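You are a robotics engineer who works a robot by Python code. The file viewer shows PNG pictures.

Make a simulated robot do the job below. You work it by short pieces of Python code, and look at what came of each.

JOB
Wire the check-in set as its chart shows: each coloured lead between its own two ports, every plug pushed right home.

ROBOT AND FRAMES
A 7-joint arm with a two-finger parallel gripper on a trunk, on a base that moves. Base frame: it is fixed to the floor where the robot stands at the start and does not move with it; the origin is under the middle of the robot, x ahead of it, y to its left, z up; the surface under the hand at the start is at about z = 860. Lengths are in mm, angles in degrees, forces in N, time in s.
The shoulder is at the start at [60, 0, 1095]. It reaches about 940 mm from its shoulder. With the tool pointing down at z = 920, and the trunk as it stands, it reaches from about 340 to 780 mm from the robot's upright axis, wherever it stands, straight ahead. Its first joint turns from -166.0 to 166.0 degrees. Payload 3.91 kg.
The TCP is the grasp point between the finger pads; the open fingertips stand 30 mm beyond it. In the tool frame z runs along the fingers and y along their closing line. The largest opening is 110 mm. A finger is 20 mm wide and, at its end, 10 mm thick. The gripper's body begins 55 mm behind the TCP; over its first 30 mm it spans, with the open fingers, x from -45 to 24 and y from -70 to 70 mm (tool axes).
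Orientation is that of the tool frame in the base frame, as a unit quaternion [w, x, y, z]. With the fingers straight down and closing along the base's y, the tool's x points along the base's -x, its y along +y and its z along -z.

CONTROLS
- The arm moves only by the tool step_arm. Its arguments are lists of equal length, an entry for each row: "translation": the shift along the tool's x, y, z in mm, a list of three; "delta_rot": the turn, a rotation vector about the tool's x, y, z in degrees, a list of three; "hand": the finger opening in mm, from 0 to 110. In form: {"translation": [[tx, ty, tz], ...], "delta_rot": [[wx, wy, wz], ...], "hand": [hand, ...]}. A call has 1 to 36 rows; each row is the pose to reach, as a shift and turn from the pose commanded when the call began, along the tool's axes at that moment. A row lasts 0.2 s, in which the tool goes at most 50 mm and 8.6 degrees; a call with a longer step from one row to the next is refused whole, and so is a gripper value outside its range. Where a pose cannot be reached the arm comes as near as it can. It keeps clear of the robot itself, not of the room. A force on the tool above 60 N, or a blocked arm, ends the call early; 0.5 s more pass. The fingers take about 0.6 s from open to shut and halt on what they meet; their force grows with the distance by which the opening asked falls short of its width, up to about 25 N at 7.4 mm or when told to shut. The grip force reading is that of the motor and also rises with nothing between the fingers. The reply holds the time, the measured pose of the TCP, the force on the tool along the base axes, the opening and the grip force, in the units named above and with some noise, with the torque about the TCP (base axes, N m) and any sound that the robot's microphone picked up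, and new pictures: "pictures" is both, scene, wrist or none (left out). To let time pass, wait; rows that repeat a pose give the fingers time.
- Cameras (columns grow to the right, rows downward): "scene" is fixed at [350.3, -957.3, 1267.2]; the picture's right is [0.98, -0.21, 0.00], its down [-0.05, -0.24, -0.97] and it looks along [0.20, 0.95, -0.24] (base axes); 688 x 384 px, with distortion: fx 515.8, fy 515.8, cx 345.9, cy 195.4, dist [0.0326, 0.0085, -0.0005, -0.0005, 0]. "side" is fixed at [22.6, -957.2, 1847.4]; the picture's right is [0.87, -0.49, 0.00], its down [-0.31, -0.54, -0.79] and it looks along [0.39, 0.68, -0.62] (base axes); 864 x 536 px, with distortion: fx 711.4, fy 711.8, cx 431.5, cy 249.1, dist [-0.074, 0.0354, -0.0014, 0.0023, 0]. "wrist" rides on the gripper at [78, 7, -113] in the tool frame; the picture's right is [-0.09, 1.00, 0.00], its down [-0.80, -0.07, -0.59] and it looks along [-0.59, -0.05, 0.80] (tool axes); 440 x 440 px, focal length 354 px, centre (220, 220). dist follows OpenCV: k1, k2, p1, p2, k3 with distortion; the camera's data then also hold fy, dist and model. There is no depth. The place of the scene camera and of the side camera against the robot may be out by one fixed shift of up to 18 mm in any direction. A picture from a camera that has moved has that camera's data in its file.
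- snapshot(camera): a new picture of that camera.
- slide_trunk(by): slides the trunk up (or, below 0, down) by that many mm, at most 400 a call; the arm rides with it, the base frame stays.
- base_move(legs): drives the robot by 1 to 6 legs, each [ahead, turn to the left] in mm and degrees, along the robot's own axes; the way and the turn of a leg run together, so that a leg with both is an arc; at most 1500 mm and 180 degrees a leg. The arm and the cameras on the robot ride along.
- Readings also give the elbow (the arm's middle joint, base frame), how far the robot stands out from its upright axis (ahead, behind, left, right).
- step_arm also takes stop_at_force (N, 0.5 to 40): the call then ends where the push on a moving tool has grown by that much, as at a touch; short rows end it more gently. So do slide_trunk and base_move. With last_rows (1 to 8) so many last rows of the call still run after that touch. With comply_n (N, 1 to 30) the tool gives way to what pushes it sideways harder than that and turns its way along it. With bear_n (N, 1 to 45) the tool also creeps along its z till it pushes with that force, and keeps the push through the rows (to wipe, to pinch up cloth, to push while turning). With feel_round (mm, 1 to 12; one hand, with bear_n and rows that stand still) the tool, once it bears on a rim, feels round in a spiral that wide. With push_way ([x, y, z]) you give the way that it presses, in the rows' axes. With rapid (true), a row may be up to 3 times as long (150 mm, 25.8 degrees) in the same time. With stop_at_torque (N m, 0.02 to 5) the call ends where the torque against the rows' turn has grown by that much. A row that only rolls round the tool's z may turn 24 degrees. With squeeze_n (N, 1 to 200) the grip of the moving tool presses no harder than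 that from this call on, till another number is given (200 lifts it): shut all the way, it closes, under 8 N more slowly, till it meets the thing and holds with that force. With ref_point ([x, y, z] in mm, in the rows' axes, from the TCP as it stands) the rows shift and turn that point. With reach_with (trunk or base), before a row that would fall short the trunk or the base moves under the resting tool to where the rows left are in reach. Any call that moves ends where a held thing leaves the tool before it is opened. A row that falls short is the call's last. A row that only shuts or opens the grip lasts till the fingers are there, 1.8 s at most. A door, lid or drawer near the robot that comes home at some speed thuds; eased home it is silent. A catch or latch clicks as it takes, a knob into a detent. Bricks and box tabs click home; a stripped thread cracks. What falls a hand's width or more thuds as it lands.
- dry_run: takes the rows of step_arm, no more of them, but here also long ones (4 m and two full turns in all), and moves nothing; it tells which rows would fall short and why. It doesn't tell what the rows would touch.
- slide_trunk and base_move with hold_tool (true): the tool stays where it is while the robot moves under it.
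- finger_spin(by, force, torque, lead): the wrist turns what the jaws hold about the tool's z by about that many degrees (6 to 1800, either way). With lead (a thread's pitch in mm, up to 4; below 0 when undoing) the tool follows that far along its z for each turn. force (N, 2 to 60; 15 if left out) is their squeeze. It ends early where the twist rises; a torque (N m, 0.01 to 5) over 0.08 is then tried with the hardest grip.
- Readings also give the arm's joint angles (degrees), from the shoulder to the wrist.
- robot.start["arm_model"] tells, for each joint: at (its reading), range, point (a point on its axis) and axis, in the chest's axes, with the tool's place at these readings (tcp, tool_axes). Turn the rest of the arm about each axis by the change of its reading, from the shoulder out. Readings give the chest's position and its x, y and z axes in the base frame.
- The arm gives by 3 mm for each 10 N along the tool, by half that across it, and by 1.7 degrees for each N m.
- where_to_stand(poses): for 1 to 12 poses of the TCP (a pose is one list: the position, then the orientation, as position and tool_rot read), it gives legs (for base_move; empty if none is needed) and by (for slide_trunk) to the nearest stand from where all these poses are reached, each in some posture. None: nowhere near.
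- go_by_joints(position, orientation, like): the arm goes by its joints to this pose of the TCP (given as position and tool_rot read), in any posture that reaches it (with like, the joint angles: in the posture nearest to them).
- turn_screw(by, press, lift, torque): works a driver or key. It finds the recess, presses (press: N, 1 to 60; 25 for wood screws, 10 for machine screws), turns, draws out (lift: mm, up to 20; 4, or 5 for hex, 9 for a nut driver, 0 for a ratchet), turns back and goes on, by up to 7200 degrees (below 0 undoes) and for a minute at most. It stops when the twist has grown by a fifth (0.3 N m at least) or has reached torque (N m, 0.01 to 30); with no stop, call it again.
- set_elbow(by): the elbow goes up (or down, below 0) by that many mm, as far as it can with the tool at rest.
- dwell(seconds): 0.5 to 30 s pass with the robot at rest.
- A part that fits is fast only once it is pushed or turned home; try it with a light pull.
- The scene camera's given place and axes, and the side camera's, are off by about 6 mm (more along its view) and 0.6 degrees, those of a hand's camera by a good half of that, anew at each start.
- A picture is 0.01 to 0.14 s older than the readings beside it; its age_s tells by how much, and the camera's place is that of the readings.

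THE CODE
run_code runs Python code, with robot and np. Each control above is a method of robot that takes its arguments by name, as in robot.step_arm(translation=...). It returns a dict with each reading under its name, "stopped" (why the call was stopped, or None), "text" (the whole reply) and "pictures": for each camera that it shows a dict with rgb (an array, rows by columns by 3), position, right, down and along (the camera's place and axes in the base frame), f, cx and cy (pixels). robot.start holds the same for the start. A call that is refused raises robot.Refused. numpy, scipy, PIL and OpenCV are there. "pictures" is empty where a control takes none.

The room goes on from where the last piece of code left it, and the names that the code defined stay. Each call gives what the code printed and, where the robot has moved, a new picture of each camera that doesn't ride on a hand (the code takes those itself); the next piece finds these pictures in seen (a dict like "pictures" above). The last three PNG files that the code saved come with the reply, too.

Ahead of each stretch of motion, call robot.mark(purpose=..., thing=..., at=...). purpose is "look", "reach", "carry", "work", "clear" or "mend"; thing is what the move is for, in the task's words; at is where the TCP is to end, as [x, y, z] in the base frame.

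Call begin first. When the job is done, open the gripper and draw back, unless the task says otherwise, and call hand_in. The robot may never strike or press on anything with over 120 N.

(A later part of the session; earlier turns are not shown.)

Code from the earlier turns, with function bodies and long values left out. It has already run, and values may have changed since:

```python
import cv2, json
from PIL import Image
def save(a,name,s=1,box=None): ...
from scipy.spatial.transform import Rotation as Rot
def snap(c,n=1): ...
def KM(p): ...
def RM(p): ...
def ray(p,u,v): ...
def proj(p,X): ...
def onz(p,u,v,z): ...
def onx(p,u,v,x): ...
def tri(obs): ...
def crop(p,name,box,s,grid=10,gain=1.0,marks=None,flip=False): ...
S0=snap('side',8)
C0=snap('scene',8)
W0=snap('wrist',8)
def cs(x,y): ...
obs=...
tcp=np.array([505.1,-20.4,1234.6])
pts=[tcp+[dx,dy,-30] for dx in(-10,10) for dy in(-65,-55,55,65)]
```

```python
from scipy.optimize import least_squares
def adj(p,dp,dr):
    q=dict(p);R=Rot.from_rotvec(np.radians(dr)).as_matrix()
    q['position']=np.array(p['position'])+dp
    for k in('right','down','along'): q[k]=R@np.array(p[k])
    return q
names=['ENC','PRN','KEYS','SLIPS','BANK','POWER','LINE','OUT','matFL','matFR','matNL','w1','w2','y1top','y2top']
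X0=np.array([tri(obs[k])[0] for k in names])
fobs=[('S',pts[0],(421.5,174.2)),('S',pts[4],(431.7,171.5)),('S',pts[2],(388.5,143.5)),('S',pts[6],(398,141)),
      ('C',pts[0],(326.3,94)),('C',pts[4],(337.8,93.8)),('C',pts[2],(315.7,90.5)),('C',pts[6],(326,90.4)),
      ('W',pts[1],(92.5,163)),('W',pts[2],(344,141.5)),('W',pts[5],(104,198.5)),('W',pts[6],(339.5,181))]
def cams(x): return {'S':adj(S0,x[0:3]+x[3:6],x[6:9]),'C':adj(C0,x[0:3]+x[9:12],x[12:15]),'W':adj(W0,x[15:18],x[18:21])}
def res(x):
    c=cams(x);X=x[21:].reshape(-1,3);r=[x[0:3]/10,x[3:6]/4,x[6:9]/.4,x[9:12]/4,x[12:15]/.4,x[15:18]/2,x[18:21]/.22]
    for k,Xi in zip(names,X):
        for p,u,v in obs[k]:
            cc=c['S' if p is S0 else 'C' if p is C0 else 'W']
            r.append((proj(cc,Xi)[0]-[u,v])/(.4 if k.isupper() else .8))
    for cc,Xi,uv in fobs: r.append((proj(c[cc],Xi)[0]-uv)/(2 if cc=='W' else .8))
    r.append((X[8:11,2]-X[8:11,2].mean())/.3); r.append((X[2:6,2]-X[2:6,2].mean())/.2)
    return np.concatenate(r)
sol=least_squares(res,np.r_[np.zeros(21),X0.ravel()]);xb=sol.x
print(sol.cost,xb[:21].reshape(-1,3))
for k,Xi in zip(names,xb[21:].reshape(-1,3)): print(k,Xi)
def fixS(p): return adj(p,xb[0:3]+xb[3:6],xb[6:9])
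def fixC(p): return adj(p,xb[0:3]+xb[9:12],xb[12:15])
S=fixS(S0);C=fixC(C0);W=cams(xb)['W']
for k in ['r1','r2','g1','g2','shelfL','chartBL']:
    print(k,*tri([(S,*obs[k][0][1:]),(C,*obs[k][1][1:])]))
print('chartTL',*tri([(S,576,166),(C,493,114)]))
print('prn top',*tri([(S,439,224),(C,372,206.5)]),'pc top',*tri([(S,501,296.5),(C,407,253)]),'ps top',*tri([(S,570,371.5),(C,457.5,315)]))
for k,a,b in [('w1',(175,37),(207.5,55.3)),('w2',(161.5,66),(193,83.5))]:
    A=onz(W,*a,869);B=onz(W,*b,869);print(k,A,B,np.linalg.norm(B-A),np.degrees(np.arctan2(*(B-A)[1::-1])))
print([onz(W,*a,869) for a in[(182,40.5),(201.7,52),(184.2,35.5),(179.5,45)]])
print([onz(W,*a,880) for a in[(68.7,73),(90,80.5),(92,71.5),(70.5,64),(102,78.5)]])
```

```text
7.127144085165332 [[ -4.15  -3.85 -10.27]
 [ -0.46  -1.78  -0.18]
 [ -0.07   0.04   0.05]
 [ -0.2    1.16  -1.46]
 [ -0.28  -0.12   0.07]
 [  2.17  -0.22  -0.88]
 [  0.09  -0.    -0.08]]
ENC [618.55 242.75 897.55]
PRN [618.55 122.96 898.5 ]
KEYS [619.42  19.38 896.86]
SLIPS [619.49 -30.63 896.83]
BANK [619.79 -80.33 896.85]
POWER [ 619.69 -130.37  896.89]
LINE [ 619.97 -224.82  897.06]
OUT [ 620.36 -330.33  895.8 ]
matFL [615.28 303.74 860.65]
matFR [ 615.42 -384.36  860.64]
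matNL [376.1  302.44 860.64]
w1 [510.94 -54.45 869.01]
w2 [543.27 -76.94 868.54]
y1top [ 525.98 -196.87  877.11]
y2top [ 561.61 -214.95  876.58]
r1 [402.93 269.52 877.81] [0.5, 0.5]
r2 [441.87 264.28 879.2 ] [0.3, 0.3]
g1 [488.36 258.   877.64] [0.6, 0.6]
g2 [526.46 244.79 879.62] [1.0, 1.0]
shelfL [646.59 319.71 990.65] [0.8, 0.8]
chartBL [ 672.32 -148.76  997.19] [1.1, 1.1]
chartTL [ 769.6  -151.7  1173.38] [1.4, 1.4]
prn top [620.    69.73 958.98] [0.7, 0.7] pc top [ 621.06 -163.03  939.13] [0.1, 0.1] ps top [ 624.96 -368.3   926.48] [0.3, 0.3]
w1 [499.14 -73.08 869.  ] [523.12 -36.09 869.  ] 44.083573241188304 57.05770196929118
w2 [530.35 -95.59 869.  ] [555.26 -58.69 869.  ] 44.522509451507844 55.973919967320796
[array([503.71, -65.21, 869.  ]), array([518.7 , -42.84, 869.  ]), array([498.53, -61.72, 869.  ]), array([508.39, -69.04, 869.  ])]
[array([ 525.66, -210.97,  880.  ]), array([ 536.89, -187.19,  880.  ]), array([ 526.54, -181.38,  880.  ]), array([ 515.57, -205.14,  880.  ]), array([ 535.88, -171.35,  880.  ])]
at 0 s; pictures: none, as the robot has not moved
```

```python
ZT=860.6; TH=15
def Rg(yaw,th=TH):
    a=np.radians(yaw);t=np.radians(th);h=np.array([np.cos(a),np.sin(a),0]);e=np.array([0,0,1.])
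    z=np.sin(t)*h-np.cos(t)*e;x=-np.cos(t)*h-np.sin(t)*e
    return np.c_[x,np.cross(z,x),z]
def q2R(q): return Rot.from_quat([q[1],q[2],q[3],q[0]]).as_matrix()
def hd(yaw): return np.array([np.cos(np.radians(yaw)),np.sin(np.radians(yaw)),0])
def tcp_of(tip,R): return np.array(tip,float)-30*R[:,2]
st={'p':np.array(robot.start['position']),'R':q2R(robot.start['tool_rot']),'h':110.,'last':robot.start}
from scipy.interpolate import CubicSpline, PchipInterpolator
def plan(way,R1=None,h1=None,v=170,w=32,n=None,hold=0,rot_span=(0,1)):
    """smooth path through TCP waypoints; returns absolute rows"""
    p0,R0,h0=st['p'],st['R'],st['h']
    R1=R0 if R1 is None else R1; h1=h0 if h1 is None else h1
    Pw=np.array([p0]+[np.array(x,float) for x in way]);d=np.r_[0,np.cumsum(np.linalg.norm(np.diff(Pw,axis=0),axis=1)+1e-6)]
    f=PchipInterpolator(d/d[-1],Pw)
    rv=Rot.from_matrix(R0.T@R1).as_rotvec();ang=np.degrees(np.linalg.norm(rv))
    if n is None: n=max(2,int(np.ceil(max(d[-1]/v,ang/w/(rot_span[1]-rot_span[0]))*1.3/.2)))
    t=np.linspace(0,1,1001);vel=np.minimum(1,np.minimum(t,1-t)/.22);s=np.cumsum(vel);s=(s-s[0])/(s[-1]-s[0])
    s=np.interp(np.arange(1,n+1)/n,t,s)
    rows=[(f(x),R0@Rot.from_rotvec(rv*np.clip((x-rot_span[0])/(rot_span[1]-rot_span[0]),0,1)).as_matrix(),h0+(h1-h0)*min(1,x*1.25)) for x in s]
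    return rows+[rows[-1]]*hold
def rel(rows):
    p0,R0=st['p'],st['R']
    return dict(translation=[(R0.T@(p-p0)).round(3).tolist() for p,R,h in rows],
      delta_rot=[np.degrees(Rot.from_matrix(R0.T@R).as_rotvec()).round(3).tolist() for p,R,h in rows],hand=[round(float(h),2) for p,R,h in rows])
def show(r):
    print({k:r[k] for k in r if k in('stopped','time','position','tool_rot','ft_force','torque','grip_width','grip_force','joint angles') or 'sound' in k or 'mean' in k})
def run(rows,**kw):
    r=robot.step_arm(**rel(rows),**kw); st['last']=r
    if r['stopped'] or any(k in kw for k in('bear_n','comply_n')):
        st['p']=np.array(r['position']);st['R']=q2R(r['tool_rot']); print(r['text'])
    else:
        st['p'],st['R']=np.array(rows[-1][0]),rows[-1][1]; show(r)
        print('  err',np.array(r['position'])-st['p'],np.degrees(Rot.from_matrix(q2R(r['tool_rot'])@st['R'].T).as_rotvec()))
    st['h']=rows[-1][2]
    return r
for i in range(3):
    p=robot.snapshot(camera='wrist')['pictures']['wrist'];print(p['position'],p['along']*1000,np.abs(p['rgb'].astype(float)-W0['rgb']).mean())
rows=[]
for tip,yaw in [((543,-77,930),56),((543,-77,865),56),((603,-330,894),0),((603,-130,894),0),((526,245,865),80),((403,270,865),88),((603,243,894),0)]:
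    R=Rg(yaw);rows.append((tcp_of(tip,R),R,30))
print(robot.dry_run(**rel(rows))['text'])
```

```text
[ 425.4  -12.5 1347.4] [ 592.   -52.1 -804.2] 8.265401170798897
[ 425.4  -12.5 1347.4] [ 592.   -52.1 -804.2] 6.206105371900827
[ 425.4  -12.5 1347.4] [ 592.   -52.1 -804.2] 4.784703856749311
every row is in reach
at 0 s; pictures: scene, side
```

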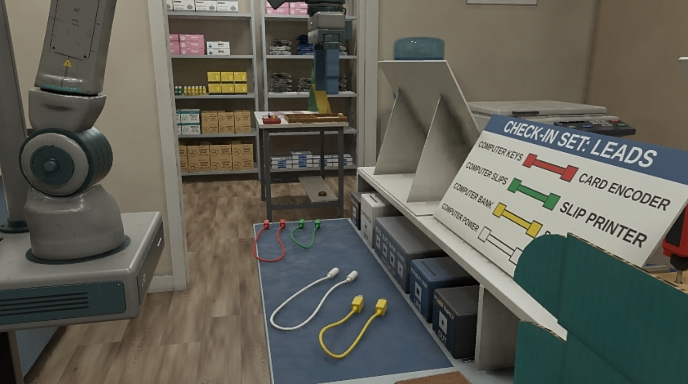

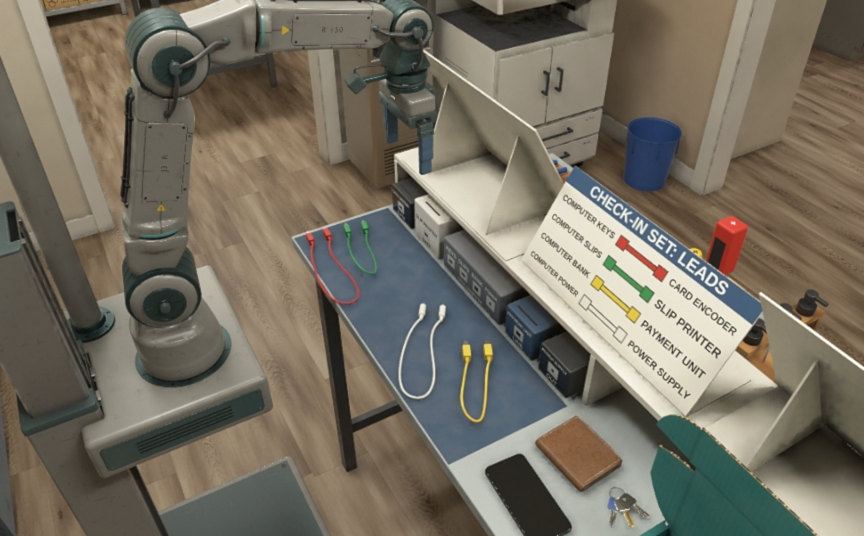

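```python
R=Rg(56);g=tcp_of((542.5,-78,865),R)
robot.mark(purpose='reach',thing='white lead, plug for the power supply',at=g.round(1).tolist())
pre=g-45*R[:,2]
r=run(plan([pre-70*R[:,2],pre],R,32,v=220,w=40,rot_span=(0,.85)))
W1=snap('wrist',6);S1=snap('side',6);C1=snap('scene',6);W1['tcp']=(np.array(r['position']),q2R(r['tool_rot']));W0['tcp']=(tcp,q2R([0,0,1,0]))
XB=dict(zip(names,xb[21:].reshape(-1,3)))
crop(W1,'w.png',(0,0,440,300),3,20,marks=proj(W1,[XB[k] for k in['w1','w2','PRN','KEYS','SLIPS','BANK','ENC']]))
print(r['text'])
```

```text
{'stopped': None, 'time': 2.8, 'position': [530.1, -93.2, 936.8], 'tool_rot': [0.115, -0.463, 0.876, 0.064], 'ft_force': [0.6, 0.1, -0.9], 'torque': [-0.01, 0.03, 0.01], 'grip_width': 32.1, 'grip_force': 0.0, 'joint angles': [27.8, 32.1, 13.0, 113.5, 14.6, 31.6, -85.0]}
  err [-1.55  0.89 -0.64] [ 0.29  0.2  -0.24]
time: 2.8
position: [530.1, -93.2, 936.8]
tool_rot: [0.115, -0.463, 0.876, 0.064]
ft_force: [0.6, 0.1, -0.9]
torque: [-0.01, 0.03, 0.01]
grip_width: 32.1
grip_force: 0.0
joint angles: [27.8, 32.1, 13.0, 113.5, 14.6, 31.6, -85.0]
elbow: [270.5, -102.6, 1399.6]
joints allow a turn about the tool's z of: [300.0, -150.0]
trunk travel left (down, up): [-540.0, 70.0]
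robot x, y, heading: [1.2, 0.6, -0.1]
stands out: [582.0, 250.0, 258.0, 258.0]
chest position: [-0.1, 1.0, 1095.2]
chest axes: [[1.0, 0.0, -0.0001], [0.0, 1.0, 0.0], [0.0001, 0.0, 1.0]]
at 3 s; pictures: scene, side, w.png
```

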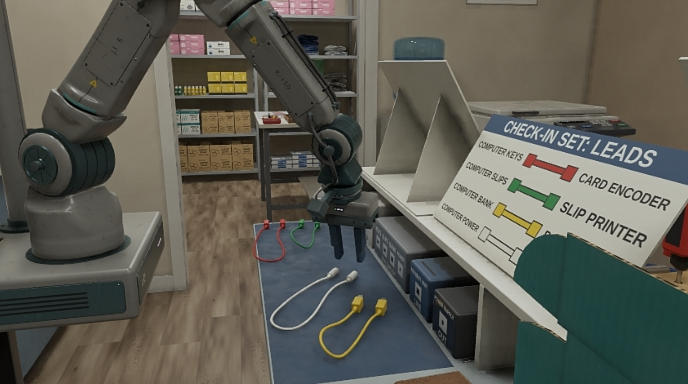

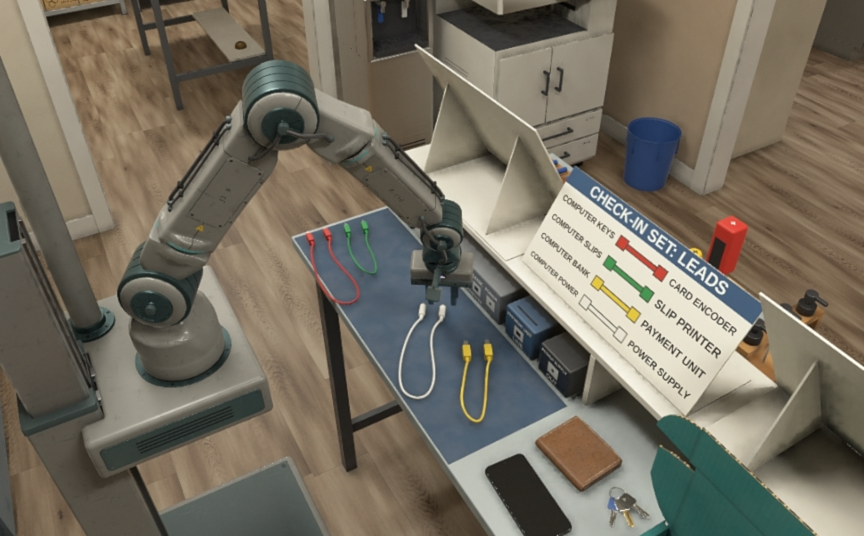

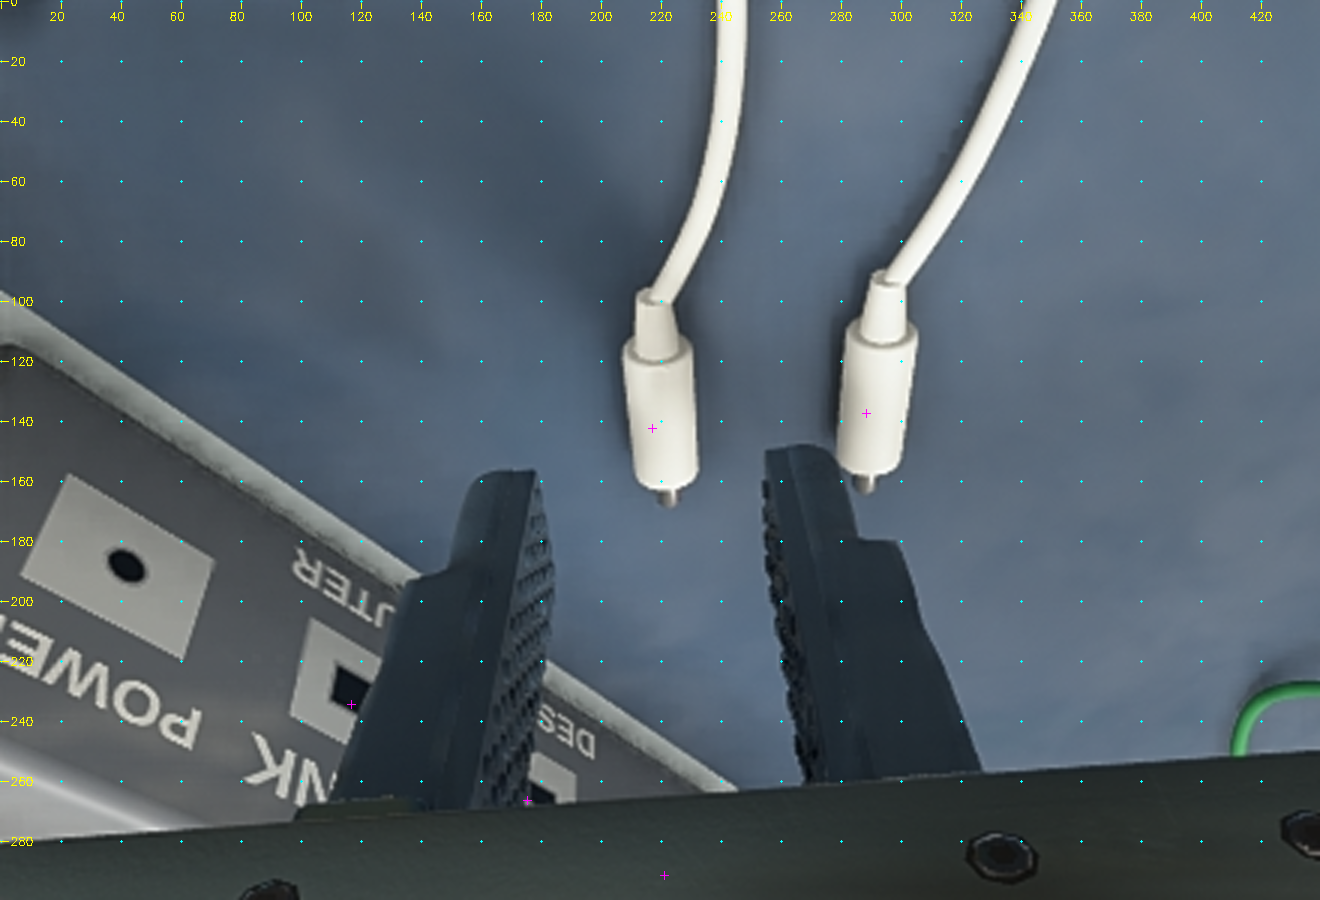

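```python
crop(W1,'w.png',(140,80,320,220),8,10)
crop(W1,'w2.png',(0,140,140,260),8,10)
crop(W0,'w0.png',(125,25,275,155),8,10)
```

```text
at 3 s; pictures: w.png, w2.png, w0.png
```

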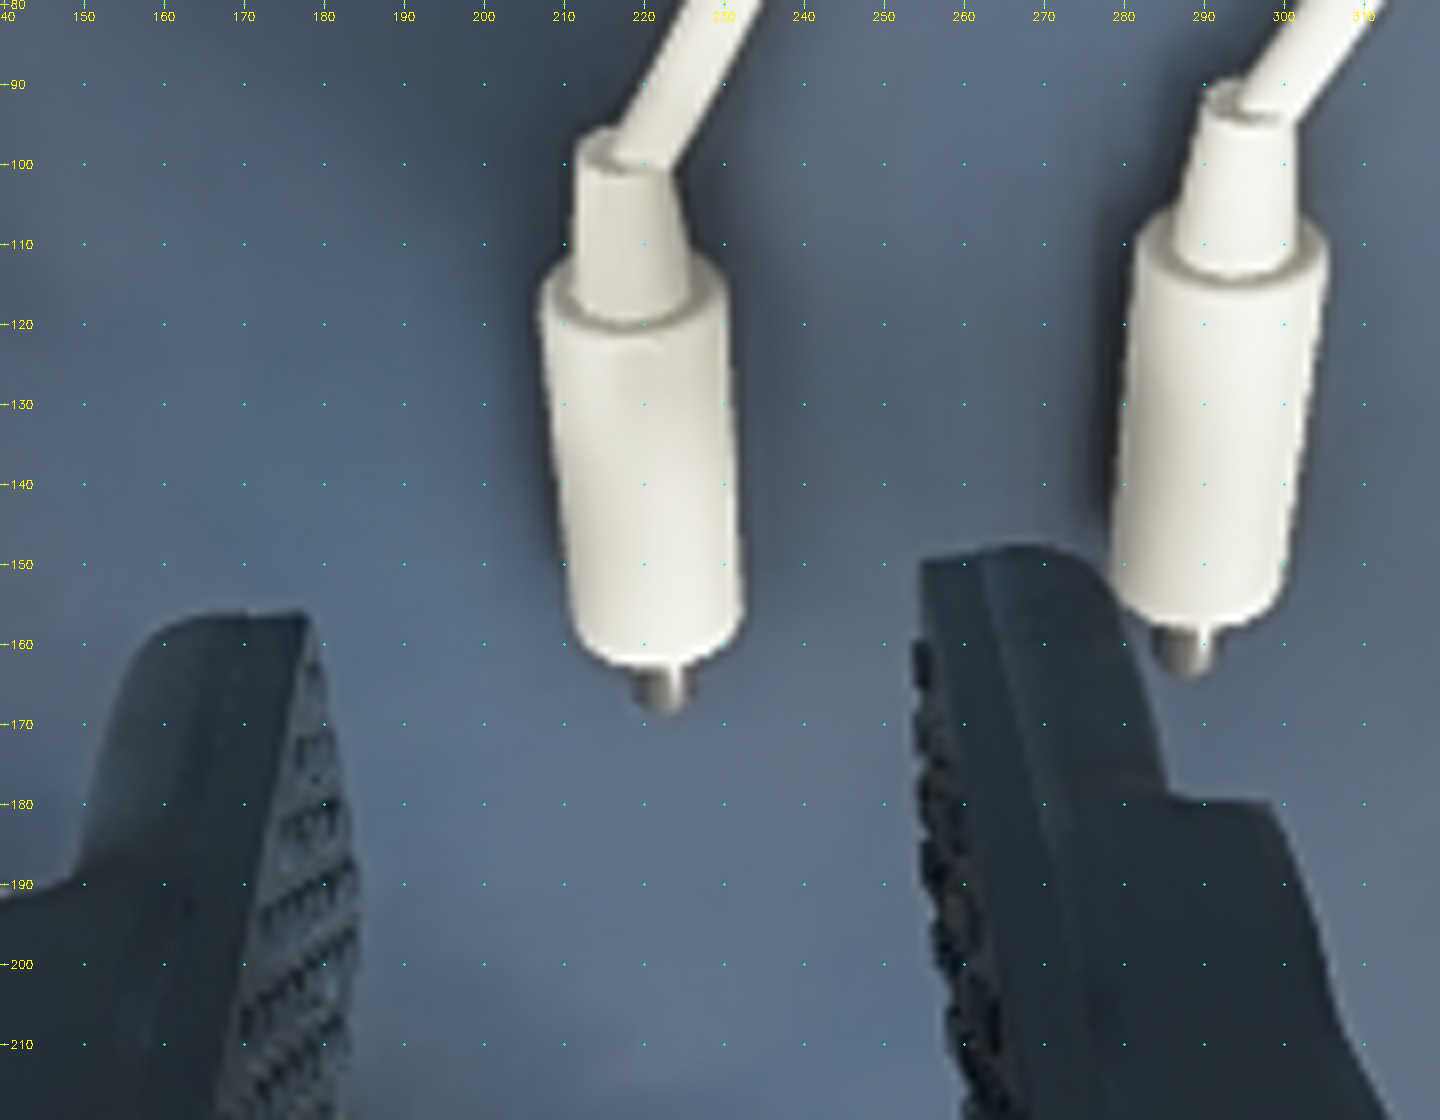

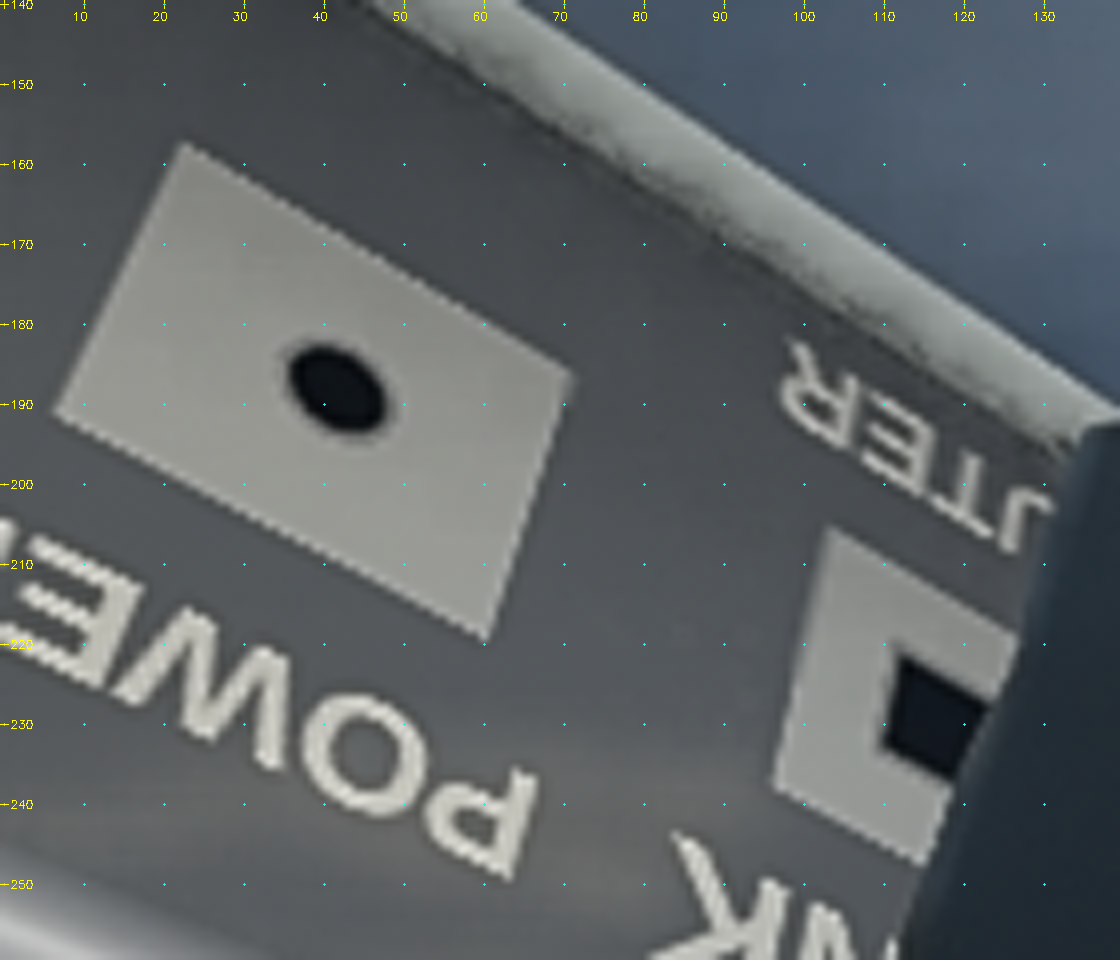

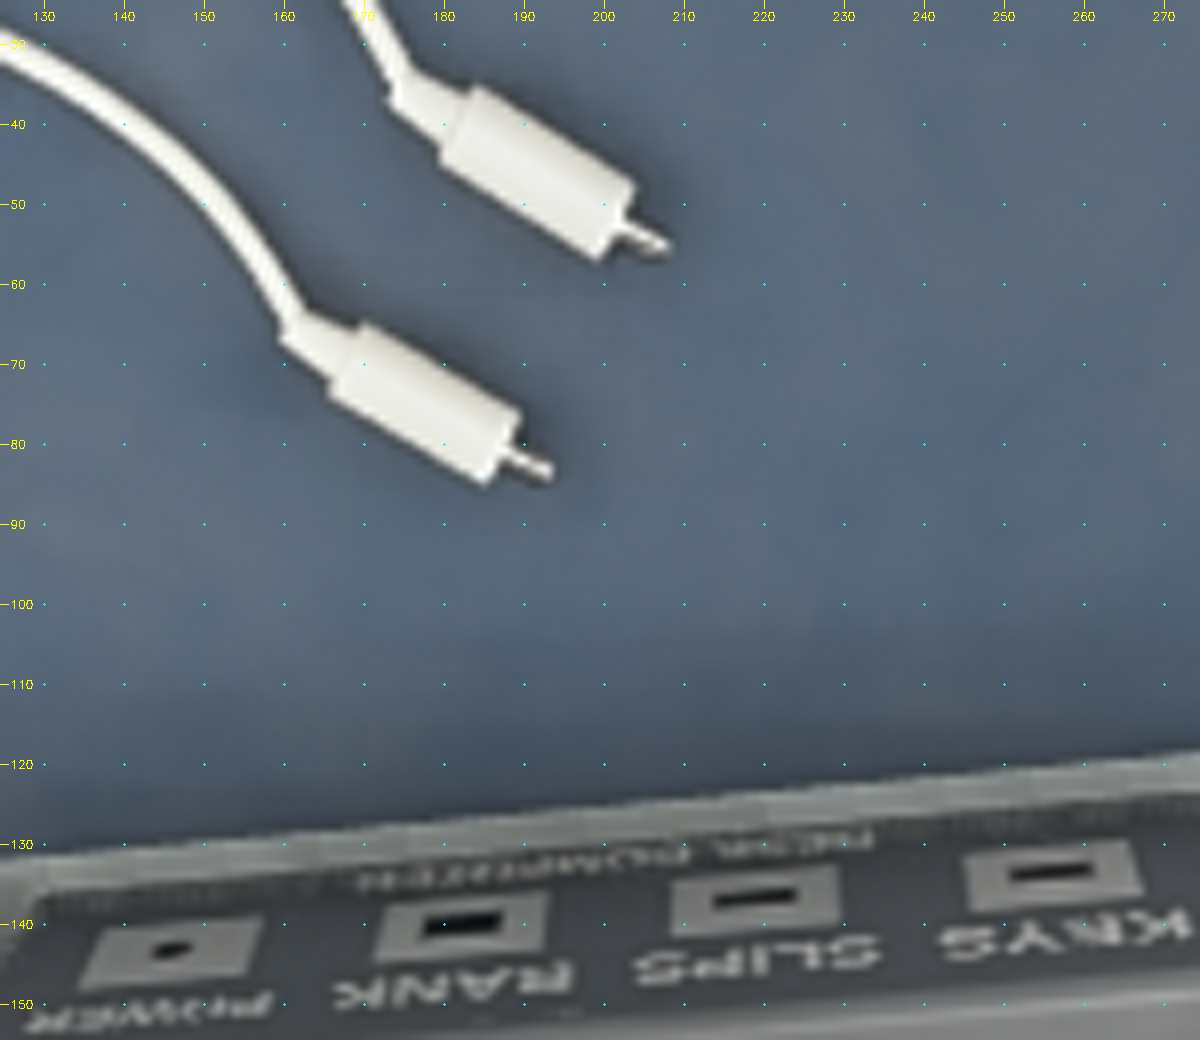

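```python
for w in (W0,W1):
    p,Rt=w['tcp'];print(Rt.T@(w['position']-p),(Rt.T@RM(w).T).T.round(4).tolist())
RCT=Rot.from_matrix([w['tcp'][1].T@RM(w).T for w in(W0,W1)]).mean().as_matrix()
def toolR(w): return Rot.from_matrix(RM(w).T@RCT.T).as_matrix()
PCT=np.mean([toolR(w).T@(w['position']-w['tcp'][0]) for w in(W0,W1)],0);print(PCT,[toolR(w).T@(w['position']-w['tcp'][0]) for w in(W0,W1)])
def toolP(w): return w['position']-toolR(w)@PCT
WT={'position':PCT,'right':RCT[:,0],'down':RCT[:,1],'along':RCT[:,2],'f':354.1,'cx':220.,'cy':220.}
V={'S':S0,'C':C0,'W0':W0,'W1':W1}
O=[]  # (point, view, u, v, sigma)
for k in names:
    if k in('w1','w2'): continue
    for p,u,v in obs[k]: O.append((k,'S' if p is S0 else 'C' if p is C0 else 'W0',u,v,.4 if k.isupper() else .8))
O+=[('POWER','W1',41.7,188.1,.3),
('Pa','W1',22.2,157.1,.4),('Pb','W1',71.5,186.2,.4),('Pc','W1',60.5,219.8,.4),('Pd','W1',6,190.9,.4),
('Pa','W0',137.1,140.6,.4),('Pb','W0',157.4,138.9,.4),('Pc','W0',155.1,146.3,.4),('Pd','W0',134.2,148.2,.4),
('Ba','W1',103.1,205.1,.4),('Bd','W1',96,238,.4),('Ba','W0',172.9,137.6,.4),('Bd','W0',171.1,144.9,.4),
('w2r','W1',218.6,116,.7),('w2r','W0',167.8,69.3,.5),('w2f','W1',221.9,157.3,.7),('w2f','W0',187.4,80.7,.5),('w2t','W1',222.7,167.3,.7),('w2t','W0',193.7,83.6,.5),
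('w1r','W1',293.6,110,.7),('w1r','W0',181.8,40,.5),('w1f','W1',289,152,.7),('w1f','W0',201.5,52.2,.5),('w1t','W1',288,163,.7),('w1t','W0',208.3,55.6,.5),
('w2b','W1',217.2,98.3,.7),('w2b','W0',161,65.3,.5),('w1b','W1',295.7,92,.7),('w1b','W0',174.7,35.5,.5)]
FT=[((10,-55,30),(92.5,163)),((10,55,30),(344,141.5)),((-10,-55,30),(104,198.5)),((-10,55,30),(339.5,181)),((10,-16.05,30),(178,156)),((10,16.05,30),(254.5,149.5))]
def fproj(p,X):
    c=(np.atleast_2d(X)-p['position'])@RM(p).T;x=c[:,0]/c[:,2];y=c[:,1]/c[:,2]
    if 'dist' in p:
        k1,k2,p1,p2,_=p['dist'];r2=x*x+y*y;g=1+k1*r2+k2*r2*r2
        x,y=x*g+2*p1*x*y+p2*(r2+2*x*x),y*g+p1*(r2+2*y*y)+2*p2*x*y
    return np.c_[p['f']*x+p['cx'],p.get('fy',p['f'])*y+p['cy']]
def heW(w,he):
    R=toolR(w);q=adj(w,R@he[:3],R@he[3:6]);q['f']=w['f']*(1+he[6]/100);return q
def BA(verbose=True):
    global xb,HE,XB,VC
    pn=sorted({o[0] for o in O if sum(q[0]==o[0] for q in O)>1});wn=[k for k in V if k[0]=='W']
    X0=np.array([tri([(V[o[1]],o[2],o[3]) for o in O if o[0]==k])[0] for k in pn]);n0=22+6*len(wn)
    def cm(x):
        c={'S':adj(S0,x[0:3]+x[3:6],x[6:9]),'C':adj(C0,x[0:3]+x[9:12],x[12:15])}
        for i,k in enumerate(wn): c[k]=adj(heW(V[k],x[15:22]),x[22+6*i:25+6*i],x[25+6*i:28+6*i])
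        return c
    G={k:[o for o in O if o[1]==k and o[0] in pn] for k in V}
    def res(x):
        c=cm(x);X=dict(zip(pn,x[n0:].reshape(-1,3)))
        r=[x[0:3]/10,x[3:6]/4,x[6:9]/.4,x[9:12]/4,x[12:15]/.4,x[15:18]/2.2,x[18:21]/.25,x[21:22]/.2,(x[22:n0].reshape(-1,6)/[.3,.3,.3,.05,.05,.05]).ravel()]
        for k,g in G.items():
            if g: r.append(((fproj(c[k],np.array([X[o[0]] for o in g]))-[o[2:4] for o in g])/np.array([[o[4]] for o in g])).ravel())
        for cc,Xi,uv in fobs[:8]: r.append((fproj(c[cc],Xi)[0]-uv)/.8)
        r.append(((fproj(heW(WT,x[15:22]),np.array([a for a,b in FT],float))-[b for a,b in FT])/[1,2]).ravel())
        z=np.array([X[k][2] for k in('matFL','matFR','matNL')]);r.append((z-z.mean())/.3)
        z=np.array([X[k][2] for k in('KEYS','SLIPS','BANK','POWER')]);r.append((z-z.mean())/.1)
        return np.concatenate(r)
    s=least_squares(res,np.r_[np.zeros(n0),X0.ravel()],loss='soft_l1');xb=s.x;HE=xb[15:22];XB=dict(zip(pn,xb[n0:].reshape(-1,3)));VC=cm(xb)
    sd=np.sqrt(np.diag(np.linalg.inv(s.jac.T@s.jac)))
    print('cost',round(s.cost,1),'n',len(s.fun)-len(xb),'HE',HE,'sd',sd[15:22])
    if verbose:
        for k,e in zip(pn,sd[n0:].reshape(-1,3)):
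            if verbose is True or k in verbose: print(k,XB[k],e)
BA()
def fixW(w): return heW(w,HE)
print(fproj(fixW(WT),np.array([a for a,b in FT],float))-[b for a,b in FT])
for k in('w1','w2'):
    d=XB[k+'t']-XB[k+'b'];print(k,np.degrees(np.arctan2(d[1],d[0])),[np.linalg.norm(XB[k+a]-XB[k+b]) for a,b in('br','rf','ft')])
print(np.linalg.norm(onz(VC['W1'],207,118,XB['w2r'][2])-onz(VC['W1'],230.5,116,XB['w2r'][2])),np.linalg.norm(onz(VC['W1'],218.7,165,XB['w2r'][2])-onz(VC['W1'],226.3,164.5,XB['w2r'][2])))
```

```text
[  79.7    7.9 -112.8] [[-0.0882, 0.9961, -0.0003], [-0.8011, -0.0711, -0.5943], [-0.592, -0.0521, 0.8042]]
[  79.33    6.88 -112.57] [[-0.0866, 0.9963, 0.0013], [-0.8016, -0.069, -0.5939], [-0.5915, -0.0525, 0.8046]]
[  79.51    7.39 -112.68] [array([  79.67,    7.92, -112.82]), array([  79.36,    6.86, -112.55])]
cost 12.2 n 84 HE [-2.77 -0.81  0.83 -0.45  0.27  0.05  0.01] sd [0.61 0.59 0.72 0.16 0.14 0.17 0.19]
BANK [618.57 -77.82 894.59] [0.91 0.85 1.08]
Ba [619.14 -92.1  882.16] [0.96 0.78 1.17]
Bd [618.94 -91.97 906.57] [0.93 0.74 1.03]
ENC [618.09 247.18 895.19] [1.56 2.06 2.07]
KEYS [618.42  22.18 894.6 ] [0.98 0.96 1.08]
LINE [ 618.68 -222.38  894.35] [1.01 0.92 1.39]
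OUT [ 619.09 -327.84  892.65] [1.18 1.08 1.52]
POWER [ 618.43 -127.97  894.6 ] [0.95 0.67 1.08]
PRN [617.72 126.25 896.35] [1.22 1.32 1.61]
Pa [ 618.47 -142.07  882.93] [1.12 0.69 1.3 ]
Pb [ 618.78 -113.64  882.48] [1.03 0.74 1.23]
Pc [ 619.08 -113.64  906.56] [0.97 0.7  1.06]
Pd [ 619.28 -141.96  906.1 ] [1.06 0.66 1.12]
SLIPS [618.36 -28.   894.59] [0.92 0.89 1.08]
matFL [614.73 308.31 858.36] [2.6 5.  2.5]
matFR [ 613.38 -382.98  858.34] [2.12 2.77 2.49]
matNL [375.1  309.28 858.36] [2.01 4.82 2.5 ]
w1b [495.95 -70.97 863.57] [0.63 0.9  1.39]
w1f [517.77 -40.57 865.5 ] [0.66 0.95 1.27]
w1r [501.79 -63.03 864.46] [0.63 0.91 1.34]
w1t [522.85 -32.62 864.55] [0.69 0.97 1.27]
w2b [528.38 -93.95 863.75] [0.75 0.85 1.53]
w2f [550.09 -63.02 865.49] [0.78 0.92 1.38]
w2r [533.87 -86.04 865.03] [0.75 0.86 1.47]
w2t [555.21 -55.56 864.23] [0.84 0.94 1.39]
y1top [ 524.37 -194.3   875.06] [1.1  1.15 1.76]
y2top [ 560.08 -212.37  874.22] [1.17 1.19 1.77]
[[-0.09 -0.31]
 [ 0.14 -0.1 ]
 [ 1.03  2.01]
 [-0.48  0.93]
 [ 1.64 -0.68]
 [-1.42 -0.4 ]]
w1 54.95121609399518 [np.float64(9.897507845785173), np.float64(27.582213220813724), np.float64(9.485155020765239)]
w2 55.05586237074706 [np.float64(9.719861950893025), np.float64(28.1651413125823), np.float64(9.130421327812419)]
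12.470975957630625 4.594254817240232
at 3 s; pictures: none, as the robot has not moved
```

```python
print(toolP(W1)-st['p'])
R=Rg(55);g=tcp_of((542.3,-74.7,858.4+2.6),R)
robot.mark(purpose='reach',thing='white lead, plug for the power supply',at=g.round(1).tolist())
rows=plan([g+[0,0,3]],R,28,v=50)
rows+=[(g+[0,0,3-.8*i],R,28) for i in range(1,9)]
rows+=[(rows[-1][0]+[0,0,1.2],R,28)]
r=run(rows,stop_at_force=2.5,last_rows=1,pictures='wrist')
w=r['pictures']['wrist'];print(toolR(w).T@(w['position']-r['position']))
W2=snap('wrist',6);print(toolP(W2),toolP(W2)+toolR(W2)@[10,0,30])
crop(W2,'w.png',(100,60,340,280),5,10,marks=proj(fixW(W2),[XB[k] for k in XB if k[0]=='w']))
```

```text
[-1.    0.74 -0.74]
{'stopped': None, 'time': 6.7, 'position': [537.5, -79.5, 892.3], 'tool_rot': [0.115, -0.46, 0.879, 0.062], 'ft_force': [0.4, 0.7, -0.8], 'torque': [0.04, 0.01, 0.01], 'grip_width': 29.1, 'grip_force': 0.1, 'joint angles': [26.0, 37.7, 13.2, 113.4, 14.6, 25.7, -84.1]}
  err [-0.35  1.56  4.52] [0.11 0.15 0.27]
[  79.08    7.22 -114.37]
[537.64 -79.62 894.04] [536.46 -81.01 862.47]
at 7 s; pictures: scene, side, w.png
```

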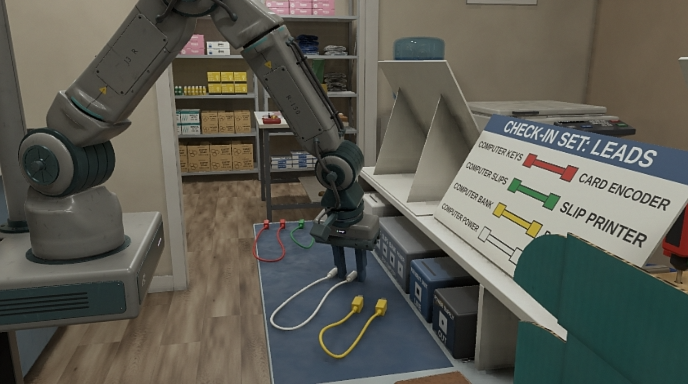

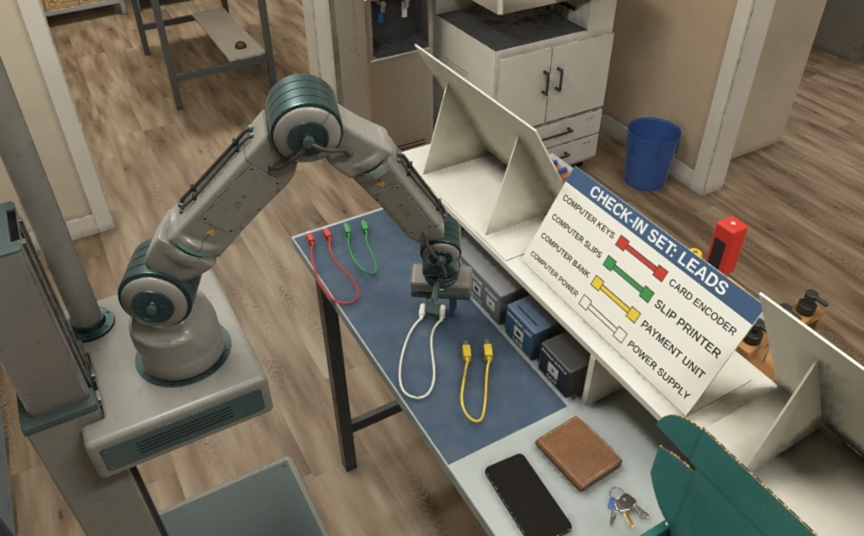

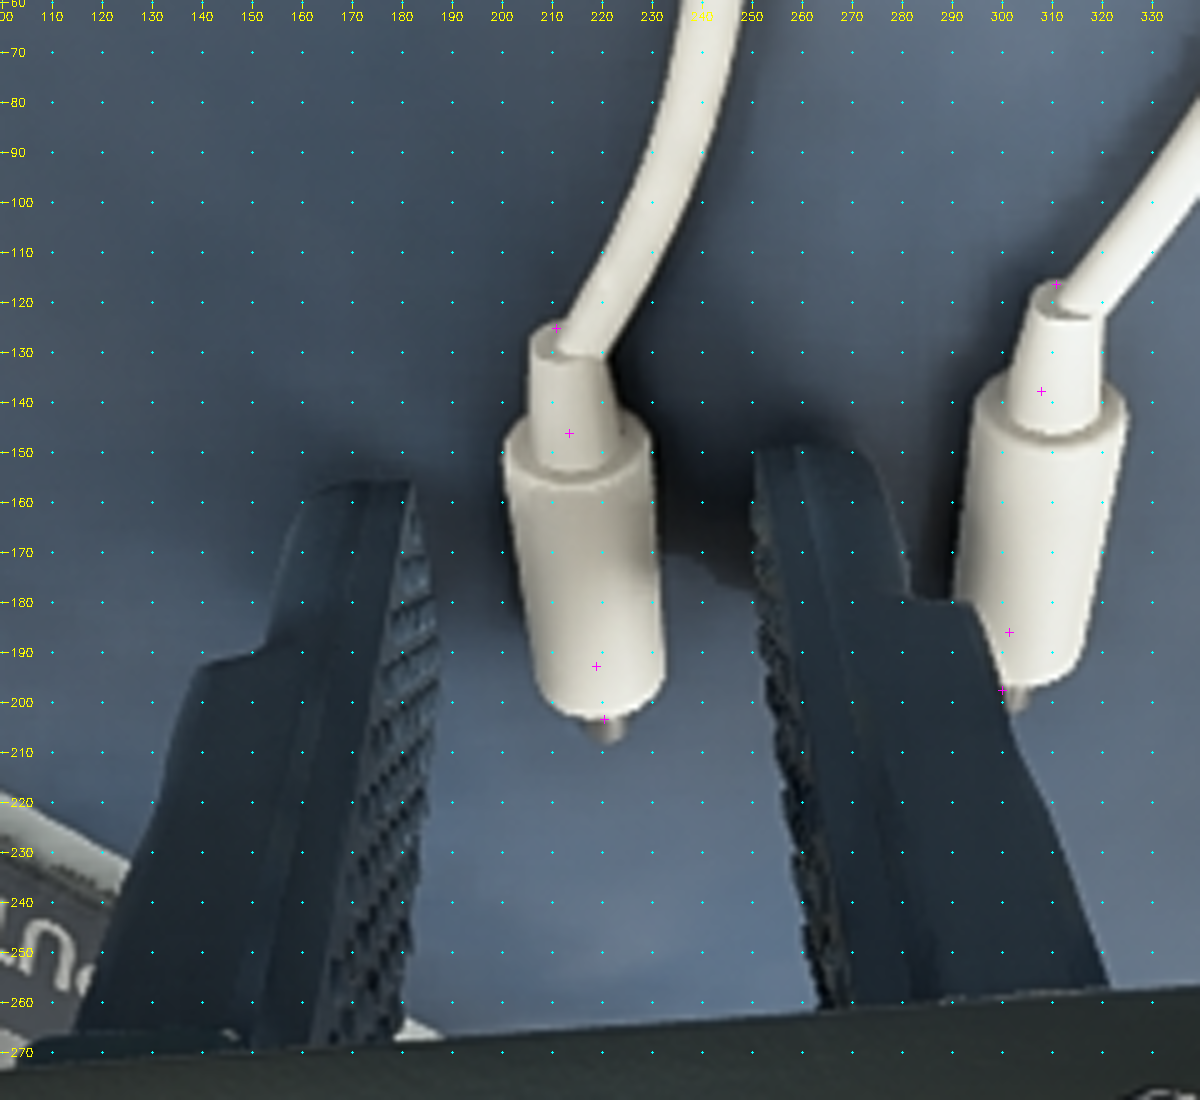

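```python
print(r['text']);print(r.keys())
for i in range(4):
    p=robot.snapshot(camera='wrist');print(p['text'],p['pictures']['wrist']['position'],p['pictures']['wrist']['along']*1e3)
print(w['position'],w['along']*1e3)
print(np.degrees(Rot.from_matrix(toolR(W2)@st['R'].T).as_rotvec()))
C2=snap('scene',6)
pp=[toolP(W2)+toolR(W2)@[a,b,30] for a in(-10,10) for b in(-24.5,-14.5,14.5,24.5)]
crop(C2,'c.png',(315,235,395,295),14,10,gain=1.8,marks=proj(fixC(C2),pp))
```

```text
time: 6.7
position: [537.5, -79.5, 892.3]
tool_rot: [0.115, -0.46, 0.879, 0.062]
ft_force: [0.4, 0.7, -0.8]
torque: [0.04, 0.01, 0.01]
grip_width: 29.1
grip_force: 0.1
joint angles: [26.0, 37.7, 13.2, 113.4, 14.6, 25.7, -84.1]
elbow: [296.9, -104.8, 1371.6]
joints allow a turn about the tool's z of: [300.0, -160.0]
a touch in row 11; it went on from row 16
trunk travel left (down, up): [-540.0, 70.0]
robot x, y, heading: [1.2, 0.6, -0.1]
stands out: [589.0, 250.0, 258.0, 258.0]
chest position: [-0.2, 1.0, 1095.2]
chest axes: [[1.0, 0.0, 0.0], [0.0, 1.0, 0.0], [0.0, 0.0, 1.0]]
dict_keys(['stopped', 'text', 'time', 'position', 'tool_rot', 'ft_force', 'torque', 'grip_width', 'grip_force', 'joint angles', 'elbow', "joints allow a turn about the tool's z of", 'a touch in row 11; it went on from row 16', 'trunk travel left (down, up)', 'robot x, y, heading', 'stands out', 'chest position', 'chest axes', 'pictures'])
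taken [ 471.3 -162.8  982.1] [ 486.6  613.2 -622.3]
taken [ 471.3 -162.8  982.1] [ 486.6  613.2 -622.3]
taken [ 471.3 -162.8  982.1] [ 486.6  613.2 -622.3]
taken [ 471.3 -162.8  982.1] [ 486.6  613.2 -622.3]
[ 471.3 -162.8  982.1] [ 486.6  613.2 -622.3]
[0.29 0.19 0.14]
at 7 s; pictures: c.png
```

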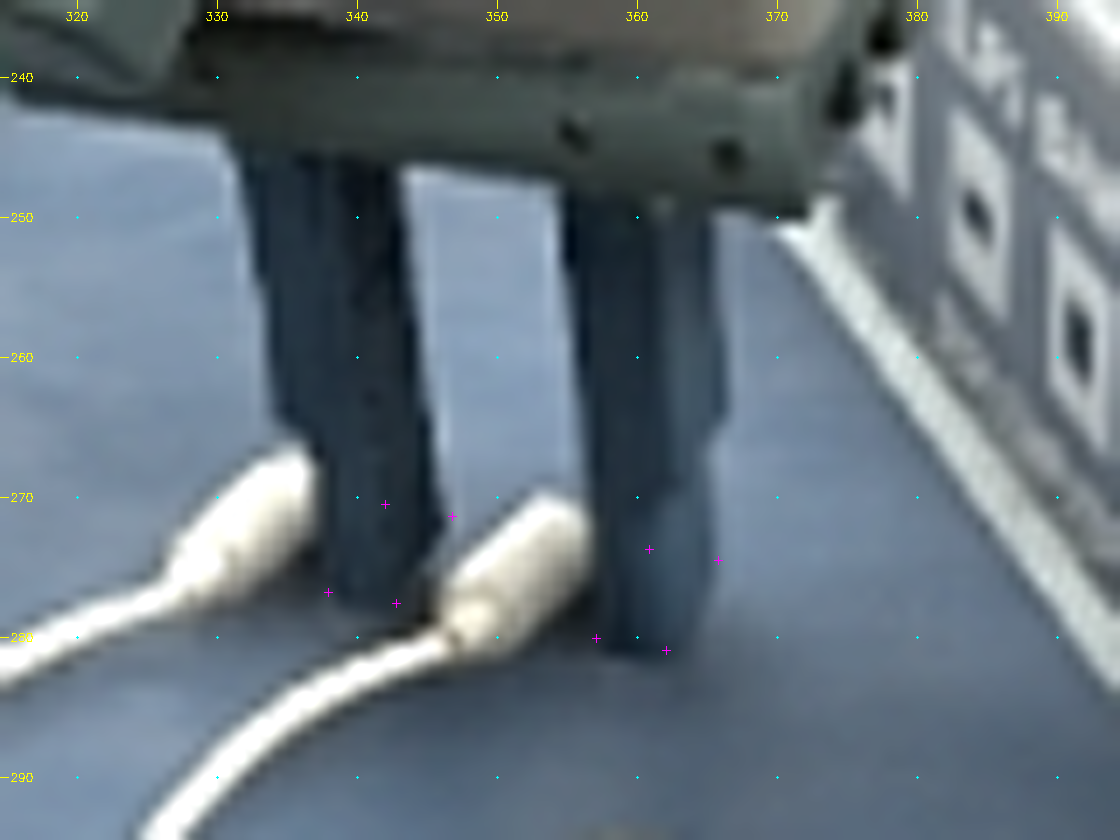

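```python
PCT=np.array([78.2,7.1,-113.0]);WT['position']=PCT
W2['tcp']=(np.array(r['position']),q2R(r['tool_rot']))
RCT=Rot.from_matrix([w['tcp'][1].T@RM(w).T for w in(W0,W1,W2)]).mean().as_matrix()
WT.update(right=RCT[:,0],down=RCT[:,1],along=RCT[:,2])
V['W2']=W2
O+=[('w2b','W2',213.2,127.6,.7),('w2r','W2',215.2,148.8,.7),('w2f','W2',219.8,195,.7),('w2t','W2',221,205.8,.7),
    ('w1b','W2',313.2,119.3,.7),('w1r','W2',309.8,141,.7),('w1f','W2',303.3,188.5,.7),('w1t','W2',301.5,199.5,1)]
FT+=[((10,-14.55,30),(182.2,155.6)),((10,14.55,30),(250.8,149.8))]
BA()
tp=toolP(W2);tR=toolR(W2);print(tp,tp+tR@[10,0,30],tp+tR@[-10,0,30])
for k in 'brft': print(k,tR.T@(XB['w2'+k]-tp))
```

```text
cost 16.3 n 104 HE [-1.24 -0.35  1.57 -0.38  0.17  0.06 -0.  ] sd [0.54 0.54 0.72 0.15 0.13 0.17 0.19]
BANK [617.76 -78.15 894.21] [0.88 0.85 1.15]
Ba [618.31 -92.44 881.87] [0.94 0.79 1.22]
Bd [618.12 -92.3  906.23] [0.9  0.74 1.09]
ENC [617.14 246.62 894.88] [1.55 2.1  2.11]
KEYS [617.58  21.86 894.21] [0.96 0.97 1.15]
LINE [ 617.86 -222.8   894.05] [0.98 0.91 1.44]
OUT [ 618.25 -328.36  892.42] [1.16 1.07 1.57]
POWER [ 617.61 -128.32  894.22] [0.92 0.68 1.14]
PRN [616.84 125.88 895.98] [1.2  1.34 1.66]
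Pa [ 617.65 -142.41  882.54] [1.1  0.69 1.36]
Pb [ 617.95 -113.98  882.15] [1.01 0.74 1.28]
Pc [ 618.27 -113.99  906.18] [0.94 0.7  1.12]
Pd [ 618.47 -142.32  905.66] [1.03 0.66 1.18]
SLIPS [617.53 -28.32 894.21] [0.9  0.89 1.15]
matFL [613.63 307.58 858.18] [2.59 5.04 2.56]
matFR [ 612.44 -383.56  858.17] [2.1  2.79 2.55]
matNL [374.14 309.43 858.2 ] [2.01 4.85 2.56]
w1b [495.   -71.28 863.43] [0.49 0.9  1.31]
w1f [516.83 -40.9  865.42] [0.55 0.95 1.15]
w1r [500.93 -63.36 864.4 ] [0.5  0.91 1.25]
w1t [522.   -32.92 864.13] [0.59 0.96 1.18]
w2b [527.4  -94.2  863.38] [0.69 0.83 1.46]
w2f [549.35 -63.39 865.13] [0.71 0.9  1.24]
w2r [532.97 -86.34 864.79] [0.69 0.84 1.37]
w2t [554.56 -55.99 864.06] [0.75 0.94 1.25]
y1top [ 523.5  -194.58  874.88] [1.05 1.14 1.81]
y2top [ 559.22 -212.71  874.  ] [1.14 1.18 1.82]
[536.68 -80.47 893.32] [535.5  -81.9  861.75] [546.55 -66.06 866.96]
b [23.79 -0.36 24.59]
r [14.12 -0.44 25.74]
f [-13.19  -0.79  32.75]
t [-21.64  -0.84  36.14]
at 7 s; pictures: none, as the robot has not moved
```

```python
TH=11
def Rg(yaw,th=None):
    th=TH if th is None else th
    a=np.radians(yaw);t=np.radians(th);h=np.array([np.cos(a),np.sin(a),0]);e=np.array([0,0,1.])
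    z=np.sin(t)*h-np.cos(t)*e;x=-np.cos(t)*h-np.sin(t)*e
    return np.c_[x,np.cross(z,x),z]
SKIP=('elbow','joints allow','trunk travel','robot x','stands out','chest','tool_rot')
def run(rows,**kw):
    r=robot.step_arm(**rel(rows),pictures='wrist',**kw); st['last']=r; w=r['pictures']['wrist']
    print(' | '.join(l for l in r['text'].split('\n') if not l.startswith(SKIP)))
    tp,tR=toolP(w),toolR(w); st['tp'],st['tR']=tp,tR
    print('  tcp',tp,'vs last row',tp-rows[-1][0],np.degrees(Rot.from_matrix(tR@rows[-1][1].T).as_rotvec()))
    if r['stopped'] or 'a touch' in r['text'] or any(k in kw for k in('bear_n','comply_n')): st['p'],st['R']=tp,tR
    else: st['p'],st['R']=np.array(rows[-1][0]),rows[-1][1]
    st['h']=rows[-1][2]
    return r
st['p'],st['R']=toolP(W2),toolR(W2)
R=Rg(55);corner=np.array([535.5,-82.2,860.8]);g=corner-R@[10,0,30]
robot.mark(purpose='reach',thing='white lead, plug for the power supply',at=g.round(1).tolist())
rows=plan([g],R,20,n=3);rows+=[(g,R,0)]*2
r=run(rows)
W3=snap('wrist',6)
crop(W3,'w.png',(140,100,300,240),7,10,marks=proj(fixW(W3),[XB[k] for k in XB if k[0]=='w']))
```

```text
time: 8.3 | position: [536.9, -79.7, 890.5] | ft_force: [0.5, -0.1, 0.4] | mean force: [0.2, 0.18, 0.3] | torque: [0.05, -0.01, 0.01] | grip_width: 11.2 | grip_force: 24.6 | joint angles: [20.0, 37.2, 8.1, 112.9, 11.7, 26.3, -78.9]
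  tcp [537.46 -78.44 891.32] vs last row [-0.38  0.41 -0.84] [-0.31 -0.31 -0.18]
at 8 s; pictures: scene, side, w.png
```

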